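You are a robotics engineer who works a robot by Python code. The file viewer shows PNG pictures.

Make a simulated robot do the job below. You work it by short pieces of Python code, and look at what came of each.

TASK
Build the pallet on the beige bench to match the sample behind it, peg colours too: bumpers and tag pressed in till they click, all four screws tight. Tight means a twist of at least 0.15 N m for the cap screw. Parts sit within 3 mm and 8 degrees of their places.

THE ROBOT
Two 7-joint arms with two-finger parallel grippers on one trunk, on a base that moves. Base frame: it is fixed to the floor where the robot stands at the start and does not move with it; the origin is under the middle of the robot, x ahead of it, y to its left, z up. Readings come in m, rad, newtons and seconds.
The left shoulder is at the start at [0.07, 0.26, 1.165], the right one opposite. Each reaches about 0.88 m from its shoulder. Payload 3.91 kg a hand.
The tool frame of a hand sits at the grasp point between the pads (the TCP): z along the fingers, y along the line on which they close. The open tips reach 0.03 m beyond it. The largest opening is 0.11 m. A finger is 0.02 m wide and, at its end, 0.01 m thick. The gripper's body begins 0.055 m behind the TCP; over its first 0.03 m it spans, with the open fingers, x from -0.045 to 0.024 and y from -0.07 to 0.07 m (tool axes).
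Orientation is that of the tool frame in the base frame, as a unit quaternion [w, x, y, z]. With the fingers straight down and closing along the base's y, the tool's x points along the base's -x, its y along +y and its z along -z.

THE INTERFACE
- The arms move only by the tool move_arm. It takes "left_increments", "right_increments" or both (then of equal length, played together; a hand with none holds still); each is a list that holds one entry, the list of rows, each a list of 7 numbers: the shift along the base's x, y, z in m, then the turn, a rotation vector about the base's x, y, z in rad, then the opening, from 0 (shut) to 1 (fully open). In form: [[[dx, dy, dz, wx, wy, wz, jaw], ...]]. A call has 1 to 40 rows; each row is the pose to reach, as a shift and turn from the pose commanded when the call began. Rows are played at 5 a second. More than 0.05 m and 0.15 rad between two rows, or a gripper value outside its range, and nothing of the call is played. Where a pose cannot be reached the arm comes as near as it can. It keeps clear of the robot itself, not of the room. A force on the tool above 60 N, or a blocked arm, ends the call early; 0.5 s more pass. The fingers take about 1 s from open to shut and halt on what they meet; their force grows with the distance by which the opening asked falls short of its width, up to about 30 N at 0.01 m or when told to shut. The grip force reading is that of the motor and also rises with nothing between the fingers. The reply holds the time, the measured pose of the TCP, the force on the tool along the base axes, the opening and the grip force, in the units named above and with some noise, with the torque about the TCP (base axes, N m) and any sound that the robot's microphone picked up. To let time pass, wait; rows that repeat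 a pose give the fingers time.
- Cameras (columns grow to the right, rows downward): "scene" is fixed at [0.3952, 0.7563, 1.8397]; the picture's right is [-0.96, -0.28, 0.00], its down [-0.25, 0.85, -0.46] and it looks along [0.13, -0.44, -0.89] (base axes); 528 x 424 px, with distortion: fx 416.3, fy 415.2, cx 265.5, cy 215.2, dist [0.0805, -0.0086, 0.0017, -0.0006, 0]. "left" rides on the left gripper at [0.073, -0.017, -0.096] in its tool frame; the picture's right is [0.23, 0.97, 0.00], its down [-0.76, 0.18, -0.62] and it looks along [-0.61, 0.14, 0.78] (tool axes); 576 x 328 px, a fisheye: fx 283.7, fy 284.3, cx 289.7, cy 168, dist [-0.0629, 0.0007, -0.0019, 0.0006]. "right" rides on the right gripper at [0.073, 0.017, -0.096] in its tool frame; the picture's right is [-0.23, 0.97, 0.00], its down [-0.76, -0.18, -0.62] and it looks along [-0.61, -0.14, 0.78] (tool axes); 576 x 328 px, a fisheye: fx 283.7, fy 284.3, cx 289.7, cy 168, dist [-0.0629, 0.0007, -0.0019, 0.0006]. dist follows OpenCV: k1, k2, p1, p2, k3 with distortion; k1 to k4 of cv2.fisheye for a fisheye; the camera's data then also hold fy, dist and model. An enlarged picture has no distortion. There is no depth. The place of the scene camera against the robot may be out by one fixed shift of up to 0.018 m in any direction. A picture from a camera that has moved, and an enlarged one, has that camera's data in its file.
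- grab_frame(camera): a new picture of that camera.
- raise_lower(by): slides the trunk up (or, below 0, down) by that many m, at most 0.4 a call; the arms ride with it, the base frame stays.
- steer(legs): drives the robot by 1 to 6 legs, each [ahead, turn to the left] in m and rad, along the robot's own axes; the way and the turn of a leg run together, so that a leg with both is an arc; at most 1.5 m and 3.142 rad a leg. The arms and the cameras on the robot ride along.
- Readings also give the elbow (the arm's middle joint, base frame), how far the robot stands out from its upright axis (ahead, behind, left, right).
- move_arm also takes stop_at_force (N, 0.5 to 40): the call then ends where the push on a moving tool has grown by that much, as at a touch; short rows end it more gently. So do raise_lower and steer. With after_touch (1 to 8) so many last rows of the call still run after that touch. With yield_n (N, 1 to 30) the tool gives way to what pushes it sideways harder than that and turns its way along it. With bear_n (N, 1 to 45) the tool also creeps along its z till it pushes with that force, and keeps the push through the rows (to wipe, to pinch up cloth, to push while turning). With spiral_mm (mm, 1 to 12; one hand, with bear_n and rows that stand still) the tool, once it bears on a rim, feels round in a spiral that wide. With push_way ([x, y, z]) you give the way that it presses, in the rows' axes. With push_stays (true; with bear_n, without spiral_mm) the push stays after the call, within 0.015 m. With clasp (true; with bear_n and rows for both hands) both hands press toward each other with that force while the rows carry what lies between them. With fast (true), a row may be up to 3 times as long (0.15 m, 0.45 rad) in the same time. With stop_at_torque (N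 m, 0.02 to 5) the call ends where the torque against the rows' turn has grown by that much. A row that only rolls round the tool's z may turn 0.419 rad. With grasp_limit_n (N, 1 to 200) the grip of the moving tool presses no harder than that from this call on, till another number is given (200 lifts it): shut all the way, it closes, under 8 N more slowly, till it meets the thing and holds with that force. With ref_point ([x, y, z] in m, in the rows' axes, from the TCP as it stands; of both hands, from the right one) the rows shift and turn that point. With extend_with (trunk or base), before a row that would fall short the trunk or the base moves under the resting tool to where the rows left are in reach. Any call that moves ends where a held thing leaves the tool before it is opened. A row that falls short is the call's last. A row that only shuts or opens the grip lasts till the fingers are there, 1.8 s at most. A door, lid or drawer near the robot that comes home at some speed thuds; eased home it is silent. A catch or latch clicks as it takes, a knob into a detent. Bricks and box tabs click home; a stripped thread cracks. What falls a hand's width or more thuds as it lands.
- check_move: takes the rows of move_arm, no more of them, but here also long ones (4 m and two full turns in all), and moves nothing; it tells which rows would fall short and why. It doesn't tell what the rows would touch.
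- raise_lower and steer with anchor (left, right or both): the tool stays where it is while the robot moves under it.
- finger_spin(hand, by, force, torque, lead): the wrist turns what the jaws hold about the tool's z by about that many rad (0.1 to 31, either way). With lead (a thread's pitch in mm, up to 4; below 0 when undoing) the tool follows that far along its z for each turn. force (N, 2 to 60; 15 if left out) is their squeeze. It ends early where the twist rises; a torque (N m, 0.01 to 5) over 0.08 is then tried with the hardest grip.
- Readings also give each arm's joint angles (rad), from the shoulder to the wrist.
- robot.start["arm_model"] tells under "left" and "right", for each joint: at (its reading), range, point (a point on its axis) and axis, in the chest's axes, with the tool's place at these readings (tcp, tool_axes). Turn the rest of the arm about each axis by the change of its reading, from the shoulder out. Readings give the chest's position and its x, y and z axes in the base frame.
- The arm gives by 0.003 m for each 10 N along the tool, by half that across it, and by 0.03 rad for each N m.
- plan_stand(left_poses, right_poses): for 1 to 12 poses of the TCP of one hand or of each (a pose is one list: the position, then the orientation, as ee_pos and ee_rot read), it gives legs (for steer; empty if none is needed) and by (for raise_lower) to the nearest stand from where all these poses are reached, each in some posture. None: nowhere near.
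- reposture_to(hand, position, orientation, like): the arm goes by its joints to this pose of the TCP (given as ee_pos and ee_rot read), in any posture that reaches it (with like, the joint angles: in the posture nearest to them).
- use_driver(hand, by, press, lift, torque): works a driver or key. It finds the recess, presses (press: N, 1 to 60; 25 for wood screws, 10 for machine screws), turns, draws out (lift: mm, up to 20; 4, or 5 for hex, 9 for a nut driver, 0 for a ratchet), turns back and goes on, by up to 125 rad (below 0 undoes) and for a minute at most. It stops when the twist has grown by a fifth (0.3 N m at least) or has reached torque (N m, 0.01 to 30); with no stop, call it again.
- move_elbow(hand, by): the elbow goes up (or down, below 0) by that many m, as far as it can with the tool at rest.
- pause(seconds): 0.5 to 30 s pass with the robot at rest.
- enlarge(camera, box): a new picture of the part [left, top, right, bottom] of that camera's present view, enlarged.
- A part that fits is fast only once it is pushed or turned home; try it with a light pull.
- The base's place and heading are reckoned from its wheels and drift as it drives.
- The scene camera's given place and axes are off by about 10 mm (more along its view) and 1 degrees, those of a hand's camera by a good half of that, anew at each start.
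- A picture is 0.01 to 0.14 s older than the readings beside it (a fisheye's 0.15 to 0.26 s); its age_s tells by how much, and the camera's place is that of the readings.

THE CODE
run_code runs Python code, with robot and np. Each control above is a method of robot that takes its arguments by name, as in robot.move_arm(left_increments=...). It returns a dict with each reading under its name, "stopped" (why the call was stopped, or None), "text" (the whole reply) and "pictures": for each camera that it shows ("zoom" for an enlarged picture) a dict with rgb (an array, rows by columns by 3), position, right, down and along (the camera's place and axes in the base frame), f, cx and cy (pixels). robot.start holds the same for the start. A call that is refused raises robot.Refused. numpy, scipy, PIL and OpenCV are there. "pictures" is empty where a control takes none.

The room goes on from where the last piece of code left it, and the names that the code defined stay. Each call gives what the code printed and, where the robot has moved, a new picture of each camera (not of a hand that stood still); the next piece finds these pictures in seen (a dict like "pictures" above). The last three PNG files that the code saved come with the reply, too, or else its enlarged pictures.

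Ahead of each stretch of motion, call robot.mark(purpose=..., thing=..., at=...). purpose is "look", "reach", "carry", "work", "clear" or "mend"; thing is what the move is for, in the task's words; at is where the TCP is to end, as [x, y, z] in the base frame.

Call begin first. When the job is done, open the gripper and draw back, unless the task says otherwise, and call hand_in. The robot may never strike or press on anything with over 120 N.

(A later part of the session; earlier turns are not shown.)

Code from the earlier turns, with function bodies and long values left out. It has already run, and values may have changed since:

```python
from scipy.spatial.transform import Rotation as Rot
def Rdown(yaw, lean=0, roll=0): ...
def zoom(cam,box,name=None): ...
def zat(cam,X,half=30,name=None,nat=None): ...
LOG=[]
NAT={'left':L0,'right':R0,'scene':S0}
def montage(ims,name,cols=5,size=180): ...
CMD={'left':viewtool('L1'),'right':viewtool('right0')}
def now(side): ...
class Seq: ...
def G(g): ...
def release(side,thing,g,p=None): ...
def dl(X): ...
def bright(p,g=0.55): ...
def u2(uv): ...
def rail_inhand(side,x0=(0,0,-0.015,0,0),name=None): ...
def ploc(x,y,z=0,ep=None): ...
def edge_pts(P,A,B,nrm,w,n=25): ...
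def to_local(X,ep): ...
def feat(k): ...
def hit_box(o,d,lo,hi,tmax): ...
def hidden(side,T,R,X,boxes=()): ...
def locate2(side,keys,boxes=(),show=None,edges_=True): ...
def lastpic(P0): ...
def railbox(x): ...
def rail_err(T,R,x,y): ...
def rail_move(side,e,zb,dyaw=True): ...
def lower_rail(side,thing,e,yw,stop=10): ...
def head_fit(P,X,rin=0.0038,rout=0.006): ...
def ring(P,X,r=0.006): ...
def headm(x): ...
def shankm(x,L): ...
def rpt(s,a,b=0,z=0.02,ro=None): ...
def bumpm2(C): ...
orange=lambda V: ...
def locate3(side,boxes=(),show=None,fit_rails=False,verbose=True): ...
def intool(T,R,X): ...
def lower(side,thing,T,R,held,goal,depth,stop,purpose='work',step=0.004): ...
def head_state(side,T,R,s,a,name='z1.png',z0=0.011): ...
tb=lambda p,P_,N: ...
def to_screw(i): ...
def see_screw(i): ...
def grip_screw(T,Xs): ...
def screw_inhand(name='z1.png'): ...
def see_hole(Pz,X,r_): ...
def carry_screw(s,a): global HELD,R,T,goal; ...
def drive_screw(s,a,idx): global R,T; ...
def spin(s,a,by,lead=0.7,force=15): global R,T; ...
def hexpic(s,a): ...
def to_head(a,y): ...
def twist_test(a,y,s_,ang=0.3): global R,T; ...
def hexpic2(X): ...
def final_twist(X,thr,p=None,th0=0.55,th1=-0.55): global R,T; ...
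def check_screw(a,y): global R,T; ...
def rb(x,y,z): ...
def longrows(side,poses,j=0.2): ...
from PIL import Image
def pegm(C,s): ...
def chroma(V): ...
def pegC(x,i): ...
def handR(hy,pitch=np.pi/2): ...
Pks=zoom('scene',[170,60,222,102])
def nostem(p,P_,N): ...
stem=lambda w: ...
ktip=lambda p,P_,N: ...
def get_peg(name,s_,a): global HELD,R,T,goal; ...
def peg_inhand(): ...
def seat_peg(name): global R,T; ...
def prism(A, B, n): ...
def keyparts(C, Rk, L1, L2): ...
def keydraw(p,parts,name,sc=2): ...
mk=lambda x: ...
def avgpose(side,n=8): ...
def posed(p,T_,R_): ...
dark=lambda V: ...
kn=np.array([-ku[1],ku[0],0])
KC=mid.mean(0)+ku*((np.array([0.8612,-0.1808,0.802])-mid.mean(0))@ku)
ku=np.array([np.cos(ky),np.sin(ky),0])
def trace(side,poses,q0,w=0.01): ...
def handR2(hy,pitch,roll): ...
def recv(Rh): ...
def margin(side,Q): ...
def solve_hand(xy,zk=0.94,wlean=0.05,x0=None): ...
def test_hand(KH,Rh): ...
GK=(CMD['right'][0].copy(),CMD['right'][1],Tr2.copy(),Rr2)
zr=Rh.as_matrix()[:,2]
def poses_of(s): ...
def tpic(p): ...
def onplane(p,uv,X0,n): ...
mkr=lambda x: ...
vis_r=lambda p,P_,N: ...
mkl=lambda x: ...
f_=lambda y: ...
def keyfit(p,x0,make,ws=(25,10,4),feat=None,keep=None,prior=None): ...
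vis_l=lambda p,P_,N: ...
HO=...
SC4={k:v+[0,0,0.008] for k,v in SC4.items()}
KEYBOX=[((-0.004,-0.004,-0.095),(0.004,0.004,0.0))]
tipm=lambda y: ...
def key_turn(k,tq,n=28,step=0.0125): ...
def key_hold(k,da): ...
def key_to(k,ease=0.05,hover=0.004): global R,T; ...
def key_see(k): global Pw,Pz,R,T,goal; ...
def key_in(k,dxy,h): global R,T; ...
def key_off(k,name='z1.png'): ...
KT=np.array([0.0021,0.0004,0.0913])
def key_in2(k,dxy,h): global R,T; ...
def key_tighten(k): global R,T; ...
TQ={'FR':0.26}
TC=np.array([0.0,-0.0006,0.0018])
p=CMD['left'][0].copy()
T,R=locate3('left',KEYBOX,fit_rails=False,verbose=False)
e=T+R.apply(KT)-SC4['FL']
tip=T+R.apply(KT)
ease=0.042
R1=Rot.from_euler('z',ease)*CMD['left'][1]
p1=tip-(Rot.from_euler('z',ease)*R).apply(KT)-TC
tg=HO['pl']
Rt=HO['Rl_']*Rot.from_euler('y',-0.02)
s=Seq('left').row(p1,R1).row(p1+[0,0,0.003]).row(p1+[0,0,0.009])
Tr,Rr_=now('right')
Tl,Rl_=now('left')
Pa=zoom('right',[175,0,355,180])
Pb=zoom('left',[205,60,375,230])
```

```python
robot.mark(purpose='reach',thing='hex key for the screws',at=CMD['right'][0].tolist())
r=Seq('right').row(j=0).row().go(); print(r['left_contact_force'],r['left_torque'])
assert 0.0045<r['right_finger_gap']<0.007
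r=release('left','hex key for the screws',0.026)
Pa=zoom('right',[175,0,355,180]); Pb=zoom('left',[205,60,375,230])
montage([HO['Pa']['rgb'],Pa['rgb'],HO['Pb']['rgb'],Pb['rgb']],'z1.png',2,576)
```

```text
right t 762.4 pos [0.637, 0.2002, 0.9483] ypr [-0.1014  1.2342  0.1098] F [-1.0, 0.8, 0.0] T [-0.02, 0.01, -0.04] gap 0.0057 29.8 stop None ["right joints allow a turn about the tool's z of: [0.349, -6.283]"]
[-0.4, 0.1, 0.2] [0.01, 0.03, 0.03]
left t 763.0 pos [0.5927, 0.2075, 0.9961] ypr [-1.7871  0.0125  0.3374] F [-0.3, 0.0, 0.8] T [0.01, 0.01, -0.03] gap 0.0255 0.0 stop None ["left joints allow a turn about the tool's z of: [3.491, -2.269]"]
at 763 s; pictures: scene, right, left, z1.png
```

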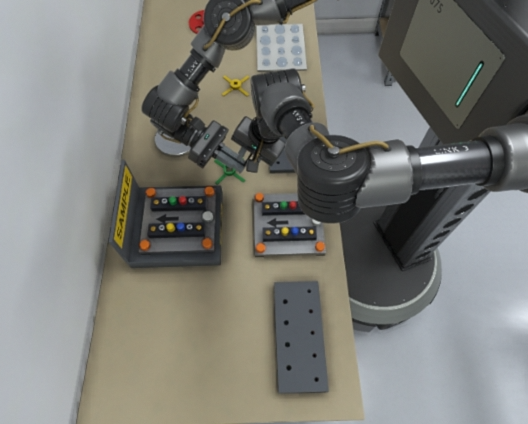

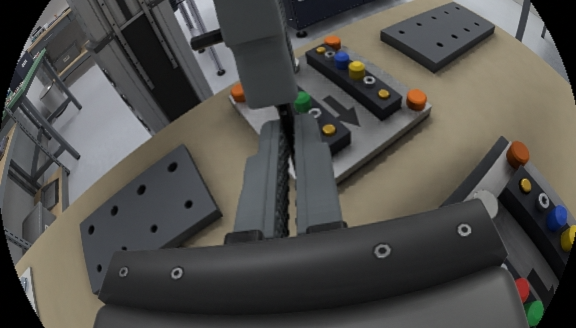

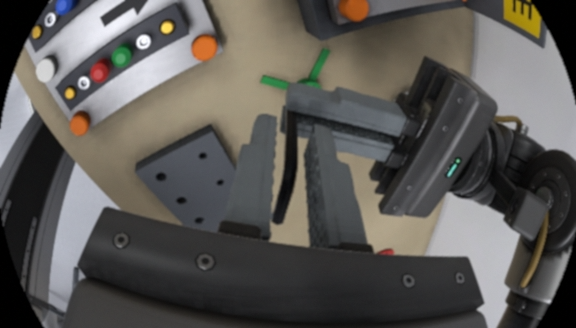

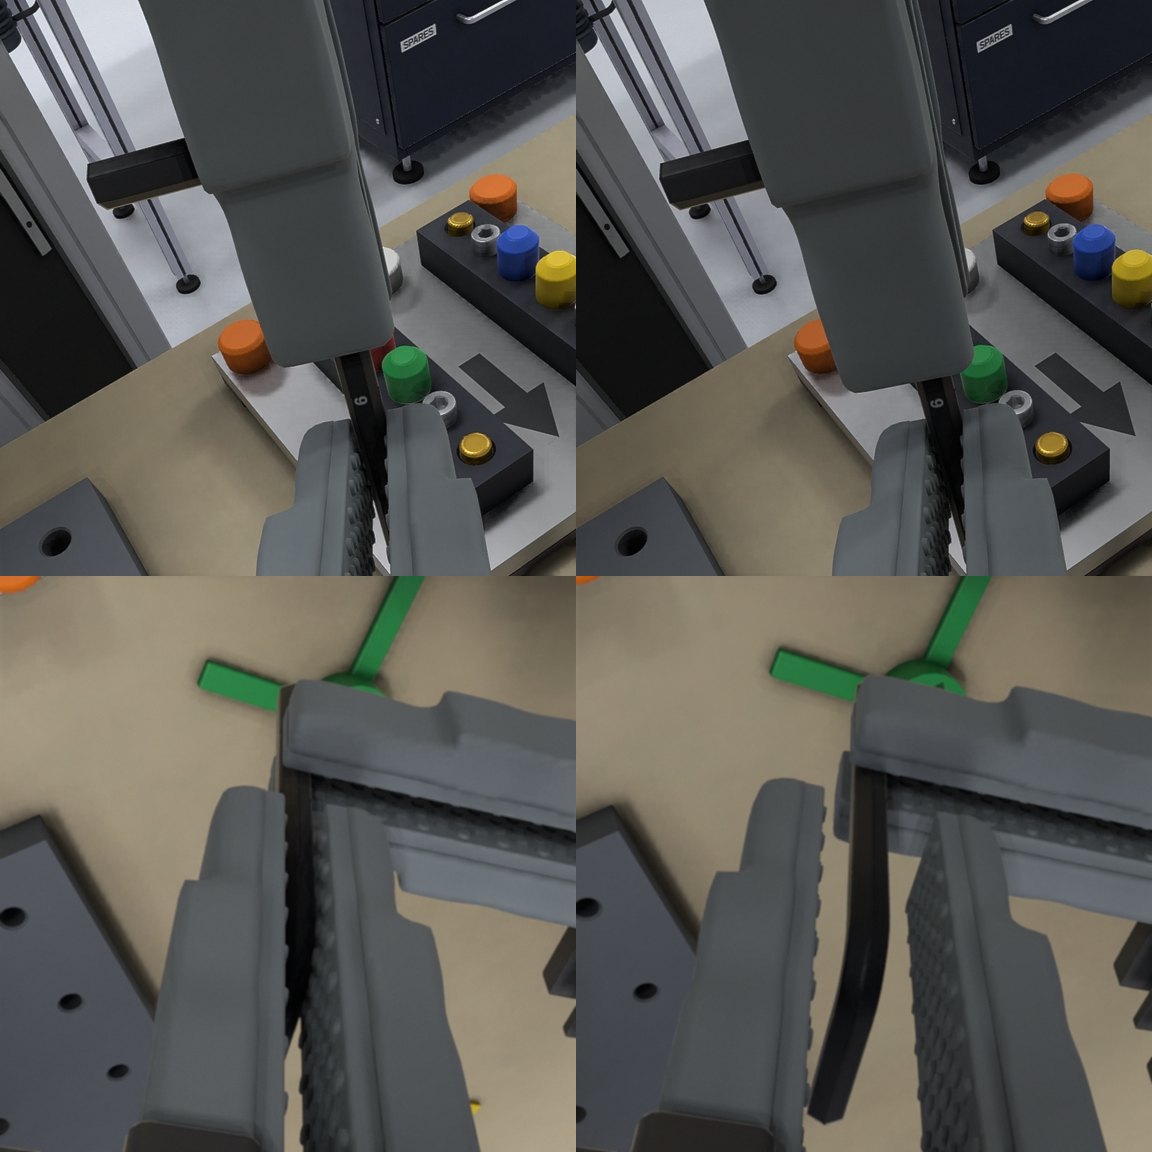

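```python
p0=CMD['left'][0].copy(); ul=-CMD['left'][1].as_matrix()[:,2]; tg=np.array([0.40,0.60,1.03])
s=Seq('left').path([p0+0.085*ul,tg],Rdown(-1.79),G(0.08),rad=0.035,n=15,jw=(0.35,1.0),rw=(0.3,1.0)).row()
for b,Rb in poses_of(s)[:7]: print((Rr_.inv().apply(b+Rb.apply([0,0,0.032])-Tr)*1e3).round(0))
robot.mark(purpose='clear',thing='hex key for the screws',at=tg.tolist())
r=s.go()
Pf1=zoom('scene',[140,180,340,270],'z1.png'); Pf2=zoom('right',[220,25,440,205],'z2.png'); Pf3=zoom('scene',[245,185,335,265],'z3.png')
```

```text
[32.  1. 27.]
[49.  2. 27.]
[77.  2. 27.]
[107.  15.  35.]
[113.  48.  59.]
[116.  86.  86.]
[119. 125. 116.]
left t 766.9 pos [0.4009, 0.5997, 1.0325] ypr [-1.7946 -0.0016 -0.0012] F [-0.7, 0.0, 0.6] T [0.03, -0.02, 0.01] gap 0.0798 0.1 stop None ["left joints allow a turn about the tool's z of: [3.142, -2.967]"]
at 767 s; pictures: scene, left, z1.png, z2.png, z3.png
```

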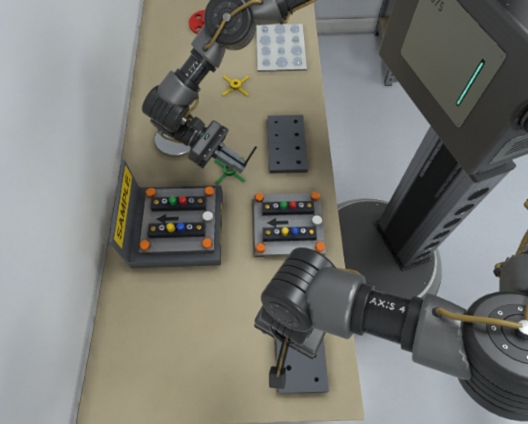

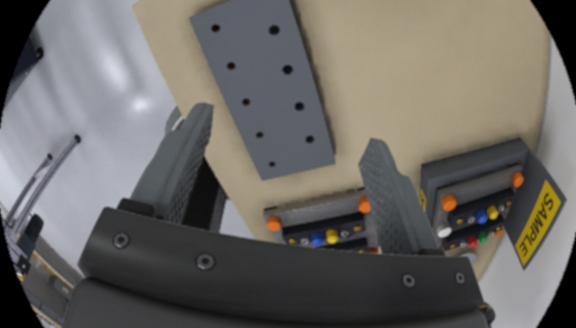

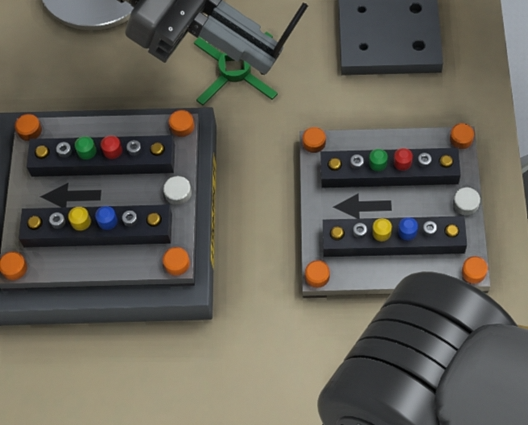

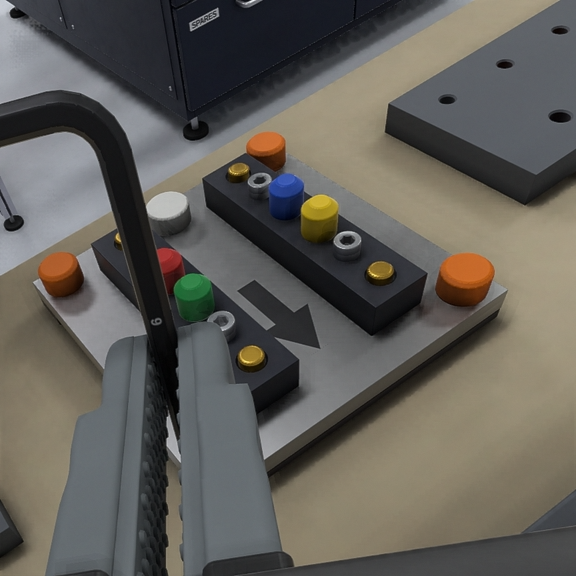

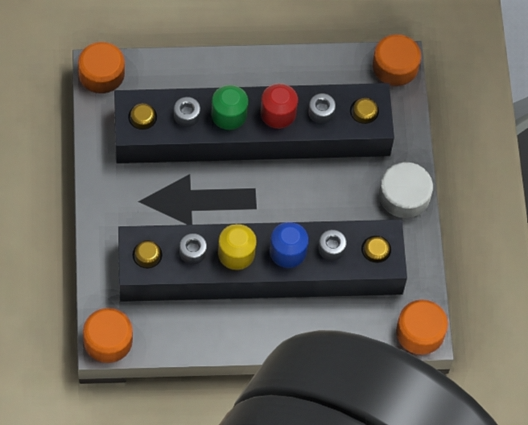

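```python
pr=CMD['right'][0].copy(); g=GK[0].copy(); tg=g+[0,0,0.008]
s=Seq('right').path([np.r_[0.3*g[:2]+0.7*pr[:2],0.985],np.r_[g[:2],0.985],tg],GK[1],rad=0.06,n=22,rw=(0.03,0.8)).row()
for a,Ra in poses_of(s)[::2]:
    kp=np.array([a+Ra.apply(v) for v in ([0.063,0,0.029],[0.063,-0.032,0.029],[-0.033,0,0.029])]); body=np.array([a+Ra.apply([0,0,-t]) for t in np.linspace(0,0.35,15)])
    print(a.round(3),'axis-spindle',np.linalg.norm(body-np.c_[np.tile([0.871,0.073],(15,1)),np.minimum(body[:,2],0.91)],axis=1).min().round(3),'key low',kp[:,2].min().round(3))
robot.mark(purpose='carry',thing='hex key for the screws',at=g.tolist())
r=s.go(); print(r['right_joint angles'])
Tr,Rr_=now('right'); print('above the pick pose',(Tr-GK[2])*1e3,(Rr_*GK[3].inv()).as_rotvec())
p0=CMD['right'][0].copy(); s=Seq('right')
for dz in (0.003,0.0055,0.007,0.0085,0.010,0.0115): s.row(p0-[0,0,dz])
r=s.go(stop_at_force=2.5)
Tr2,Rr2=now('right'); CMD['right']=(p0+[0,0,Tr2[2]-Tr[2]],CMD['right'][1]); print((Tr2-GK[2])*1e3)
zat('right',np.array([KC,KC+0.09*ku,KC-0.032*kn]),25,'z1.png',nat=NAT['right']);
```

```text
[0.637 0.198 0.95 ] axis-spindle 0.141 key low 0.909
[0.653 0.179 0.957] axis-spindle 0.147 key low 0.915
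[0.68  0.144 0.969] axis-spindle 0.158 key low 0.926
[0.717 0.097 0.981] axis-spindle 0.156 key low 0.938
[0.761 0.042 0.985] axis-spindle 0.136 key low 0.943
[ 0.809 -0.018  0.985] axis-spindle 0.133 key low 0.946
[ 0.857 -0.078  0.985] axis-spindle 0.169 key low 0.95
[ 0.899 -0.13   0.97 ] axis-spindle 0.214 key low 0.938
[ 0.908 -0.142  0.912] axis-spindle 0.218 key low 0.883
[ 0.908 -0.142  0.867] axis-spindle 0.218 key low 0.838
[ 0.908 -0.142  0.842] axis-spindle 0.218 key low 0.812
[ 0.908 -0.142  0.838] axis-spindle 0.217 key low 0.809
right t 771.6 pos [0.9088, -0.1405, 0.8376] ypr [ 0.6574  0.0019 -0.0057] F [0.0, 0.3, 0.0] T [-0.01, 0.01, 0.0] gap 0.0057 29.3 stop None ["right joints allow a turn about the tool's z of: [1.571, -5.061]"]
[1.333, 0.89, -2.122, 0.967, -0.86, 0.257, 1.784]
right now [ 0.9095 -0.1411  0.8376] [ 0.659   0.0005 -0.0006] minus cmd [ 1.6663  0.831  -0.5313] [ 7.1086  3.2735 -5.4842]
above the pick pose [0.8342 2.0649 6.3692] [-0.0046  0.0027  0.0001]
right t 773.3 pos [0.9075, -0.1417, 0.829] ypr [ 0.6574  0.0019 -0.0057] F [0.1, -0.1, -0.4] T [-0.01, -0.02, -0.01] gap 0.0057 29.6 stop stopped in row 6 (right hand): the force on the tool changed by as much as was asked; the commanded pose now lies on the row's line, as far along as the tool got ["right joints allow a turn about the tool's z of: [1.571, -5.061]", "stopped in row 6 (right hand): the force on the tool changed by as much as was asked; the commanded pose now lies on the row's line, as far along as the tool got"]
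right now [ 0.908  -0.1428  0.8303] [ 0.6582  0.0024 -0.0032] minus cmd [ 0.201  -0.8323  3.6765] [ 3.9094  3.1644 -6.3098]
[-0.6311  0.4016 -0.923 ]
at 773 s; pictures: scene, right, z1.png
```

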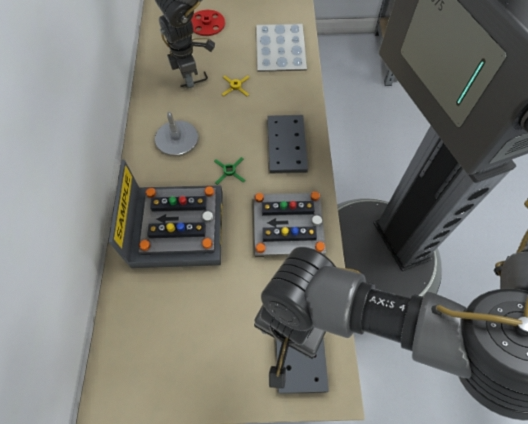

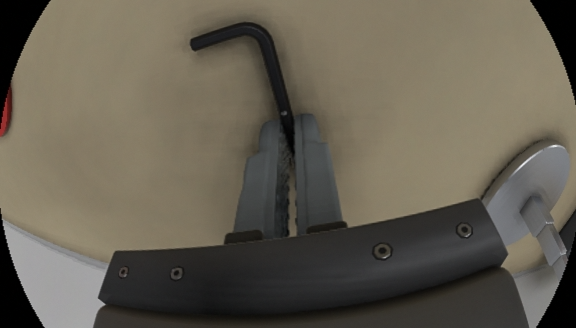

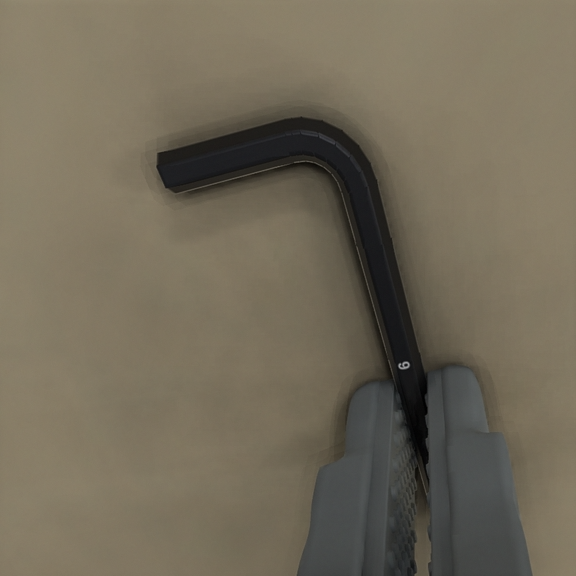

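```python
release('right','hex key for the screws',0.025)
p0=CMD['right'][0].copy(); tg=p0+np.array([-0.06,-0.05,0.18])
robot.mark(purpose='clear',thing='hex key for the screws',at=tg.tolist())
r=Seq('right').path([p0+[0,0,0.08],tg],None,G(0.08),rad=0.04,n=9,jw=(0.25,1.0)).row().go()
sc=robot.grab_frame(camera='scene')['pictures']['scene']['rgb']; s0=robot.start['pictures']['scene']['rgb']
Image.fromarray(np.hstack([s0,sc])).resize((1584,636),Image.BICUBIC).save('z1.png')
A=zoom('scene',[135,180,225,260]); B=zoom('scene',[245,185,335,265]); Image.fromarray(np.hstack([A['rgb'],B['rgb']])).resize((1584,637),Image.BICUBIC).save('z2.png')
K2=zoom('scene',[170,60,222,102]); Image.fromarray(np.hstack([Pks['rgb'],K2['rgb']])).save('z3.png')
```

```text
right t 773.9 pos [0.9078, -0.142, 0.8291] ypr [ 0.6555  0.0013 -0.0038] F [-0.3, -0.6, 0.4] T [-0.02, 0.0, -0.01] gap 0.0246 0.0 stop None ["right joints allow a turn about the tool's z of: [1.571, -5.061]"]
right t 776.0 pos [0.8476, -0.1916, 1.0105] ypr [ 0.6574 -0.005  -0.0038] F [-0.5, -0.3, 0.2] T [0.0, 0.0, -0.01] gap 0.0799 0.0 stop None ["right joints allow a turn about the tool's z of: [1.047, -4.887]"]
at 776 s; pictures: scene, right, z1.png, z2.png, z3.png
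```

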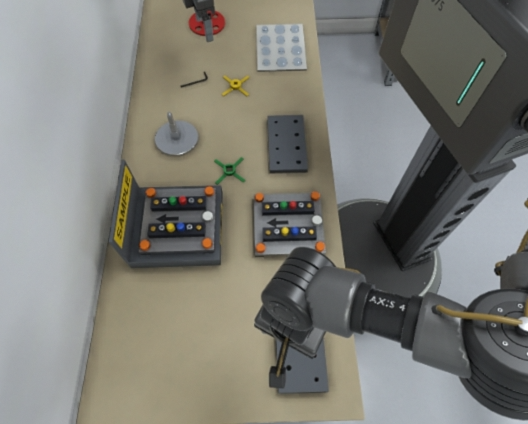

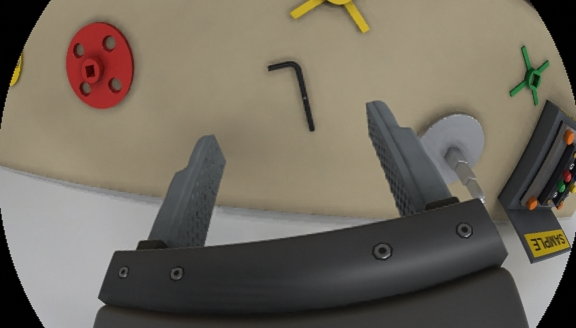

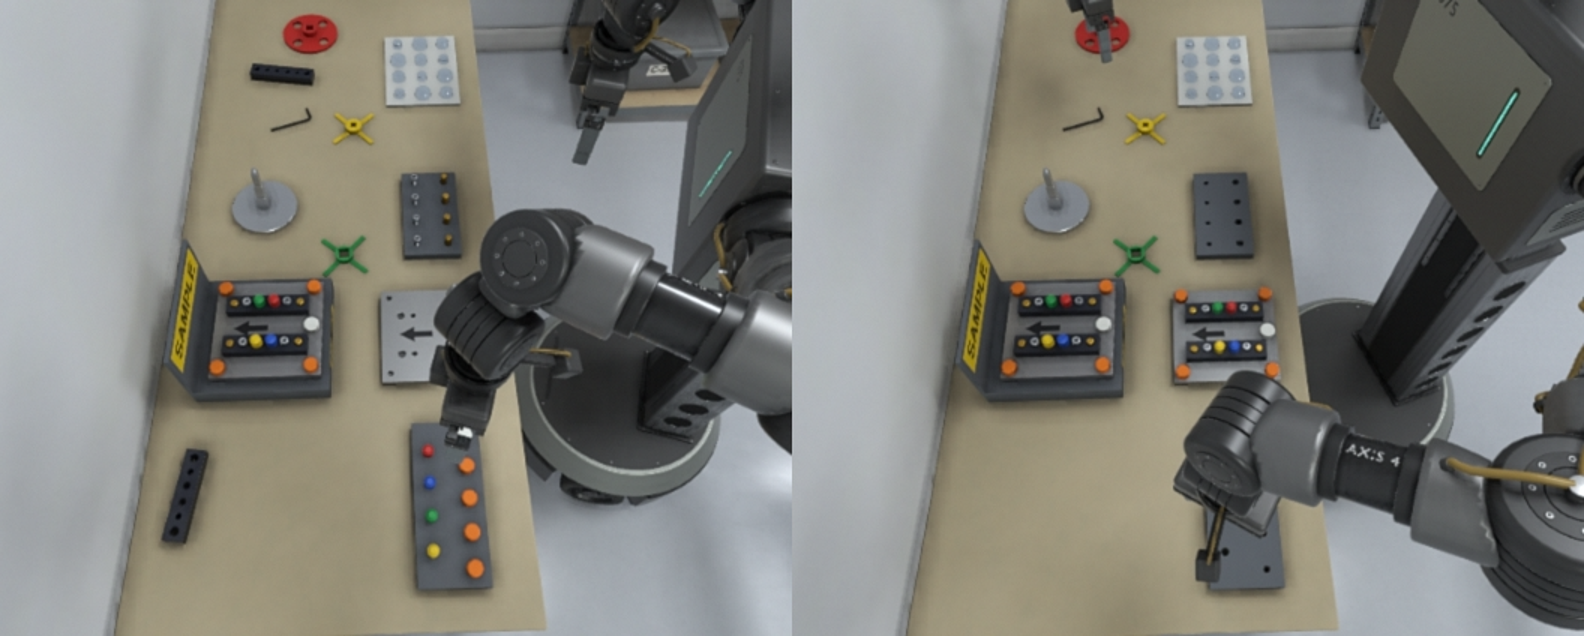

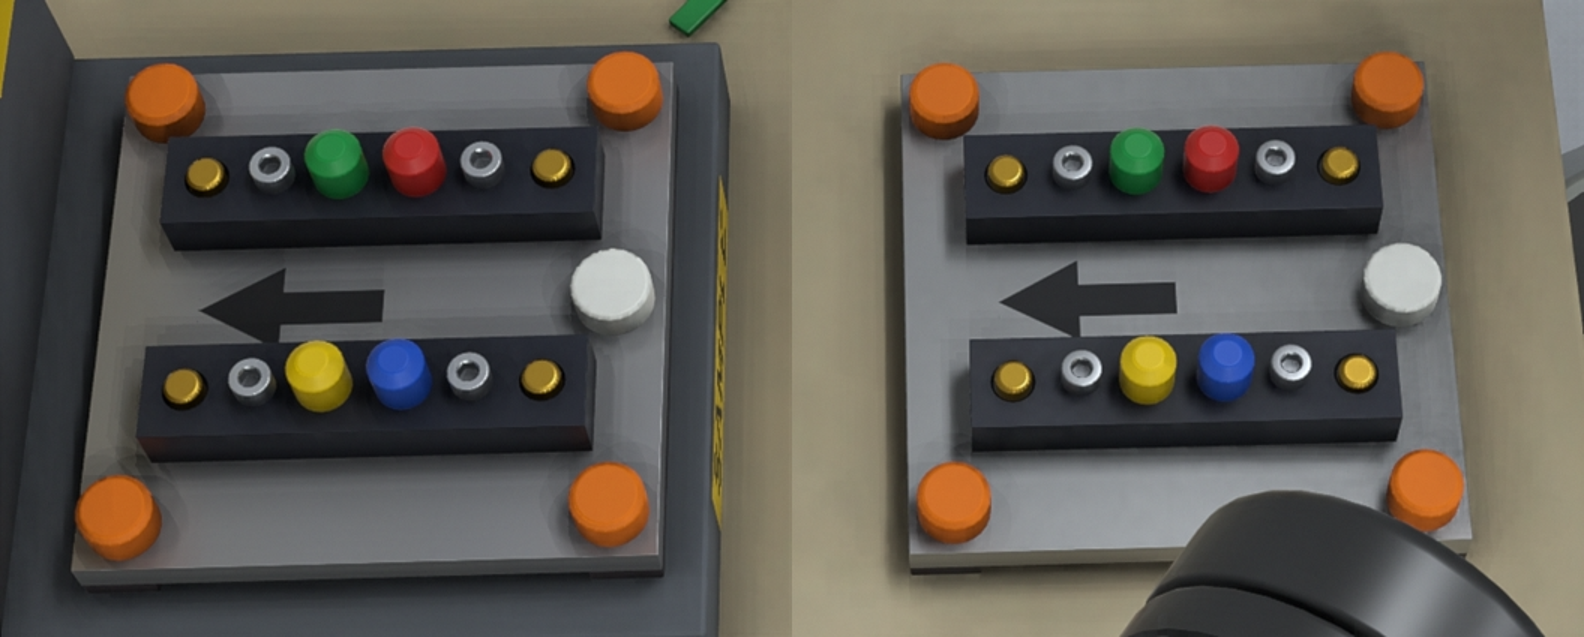

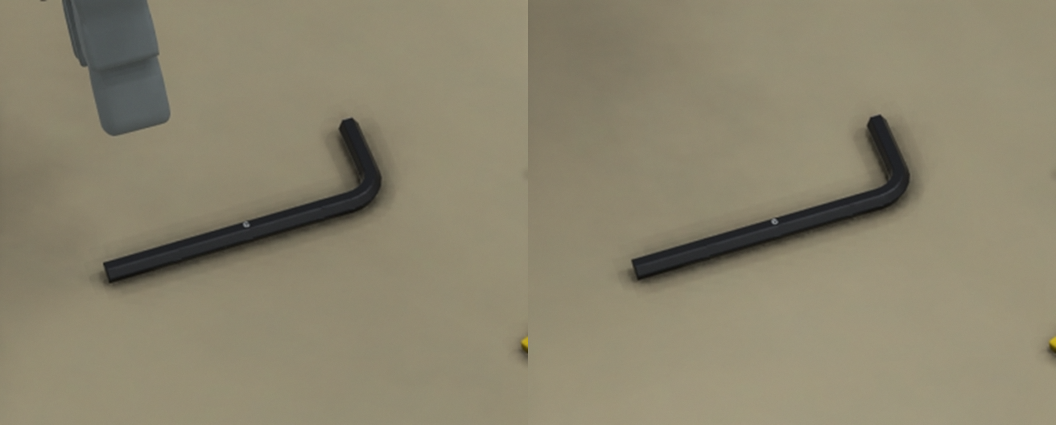

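Request:
hand_in()

```text
Handed in.
```

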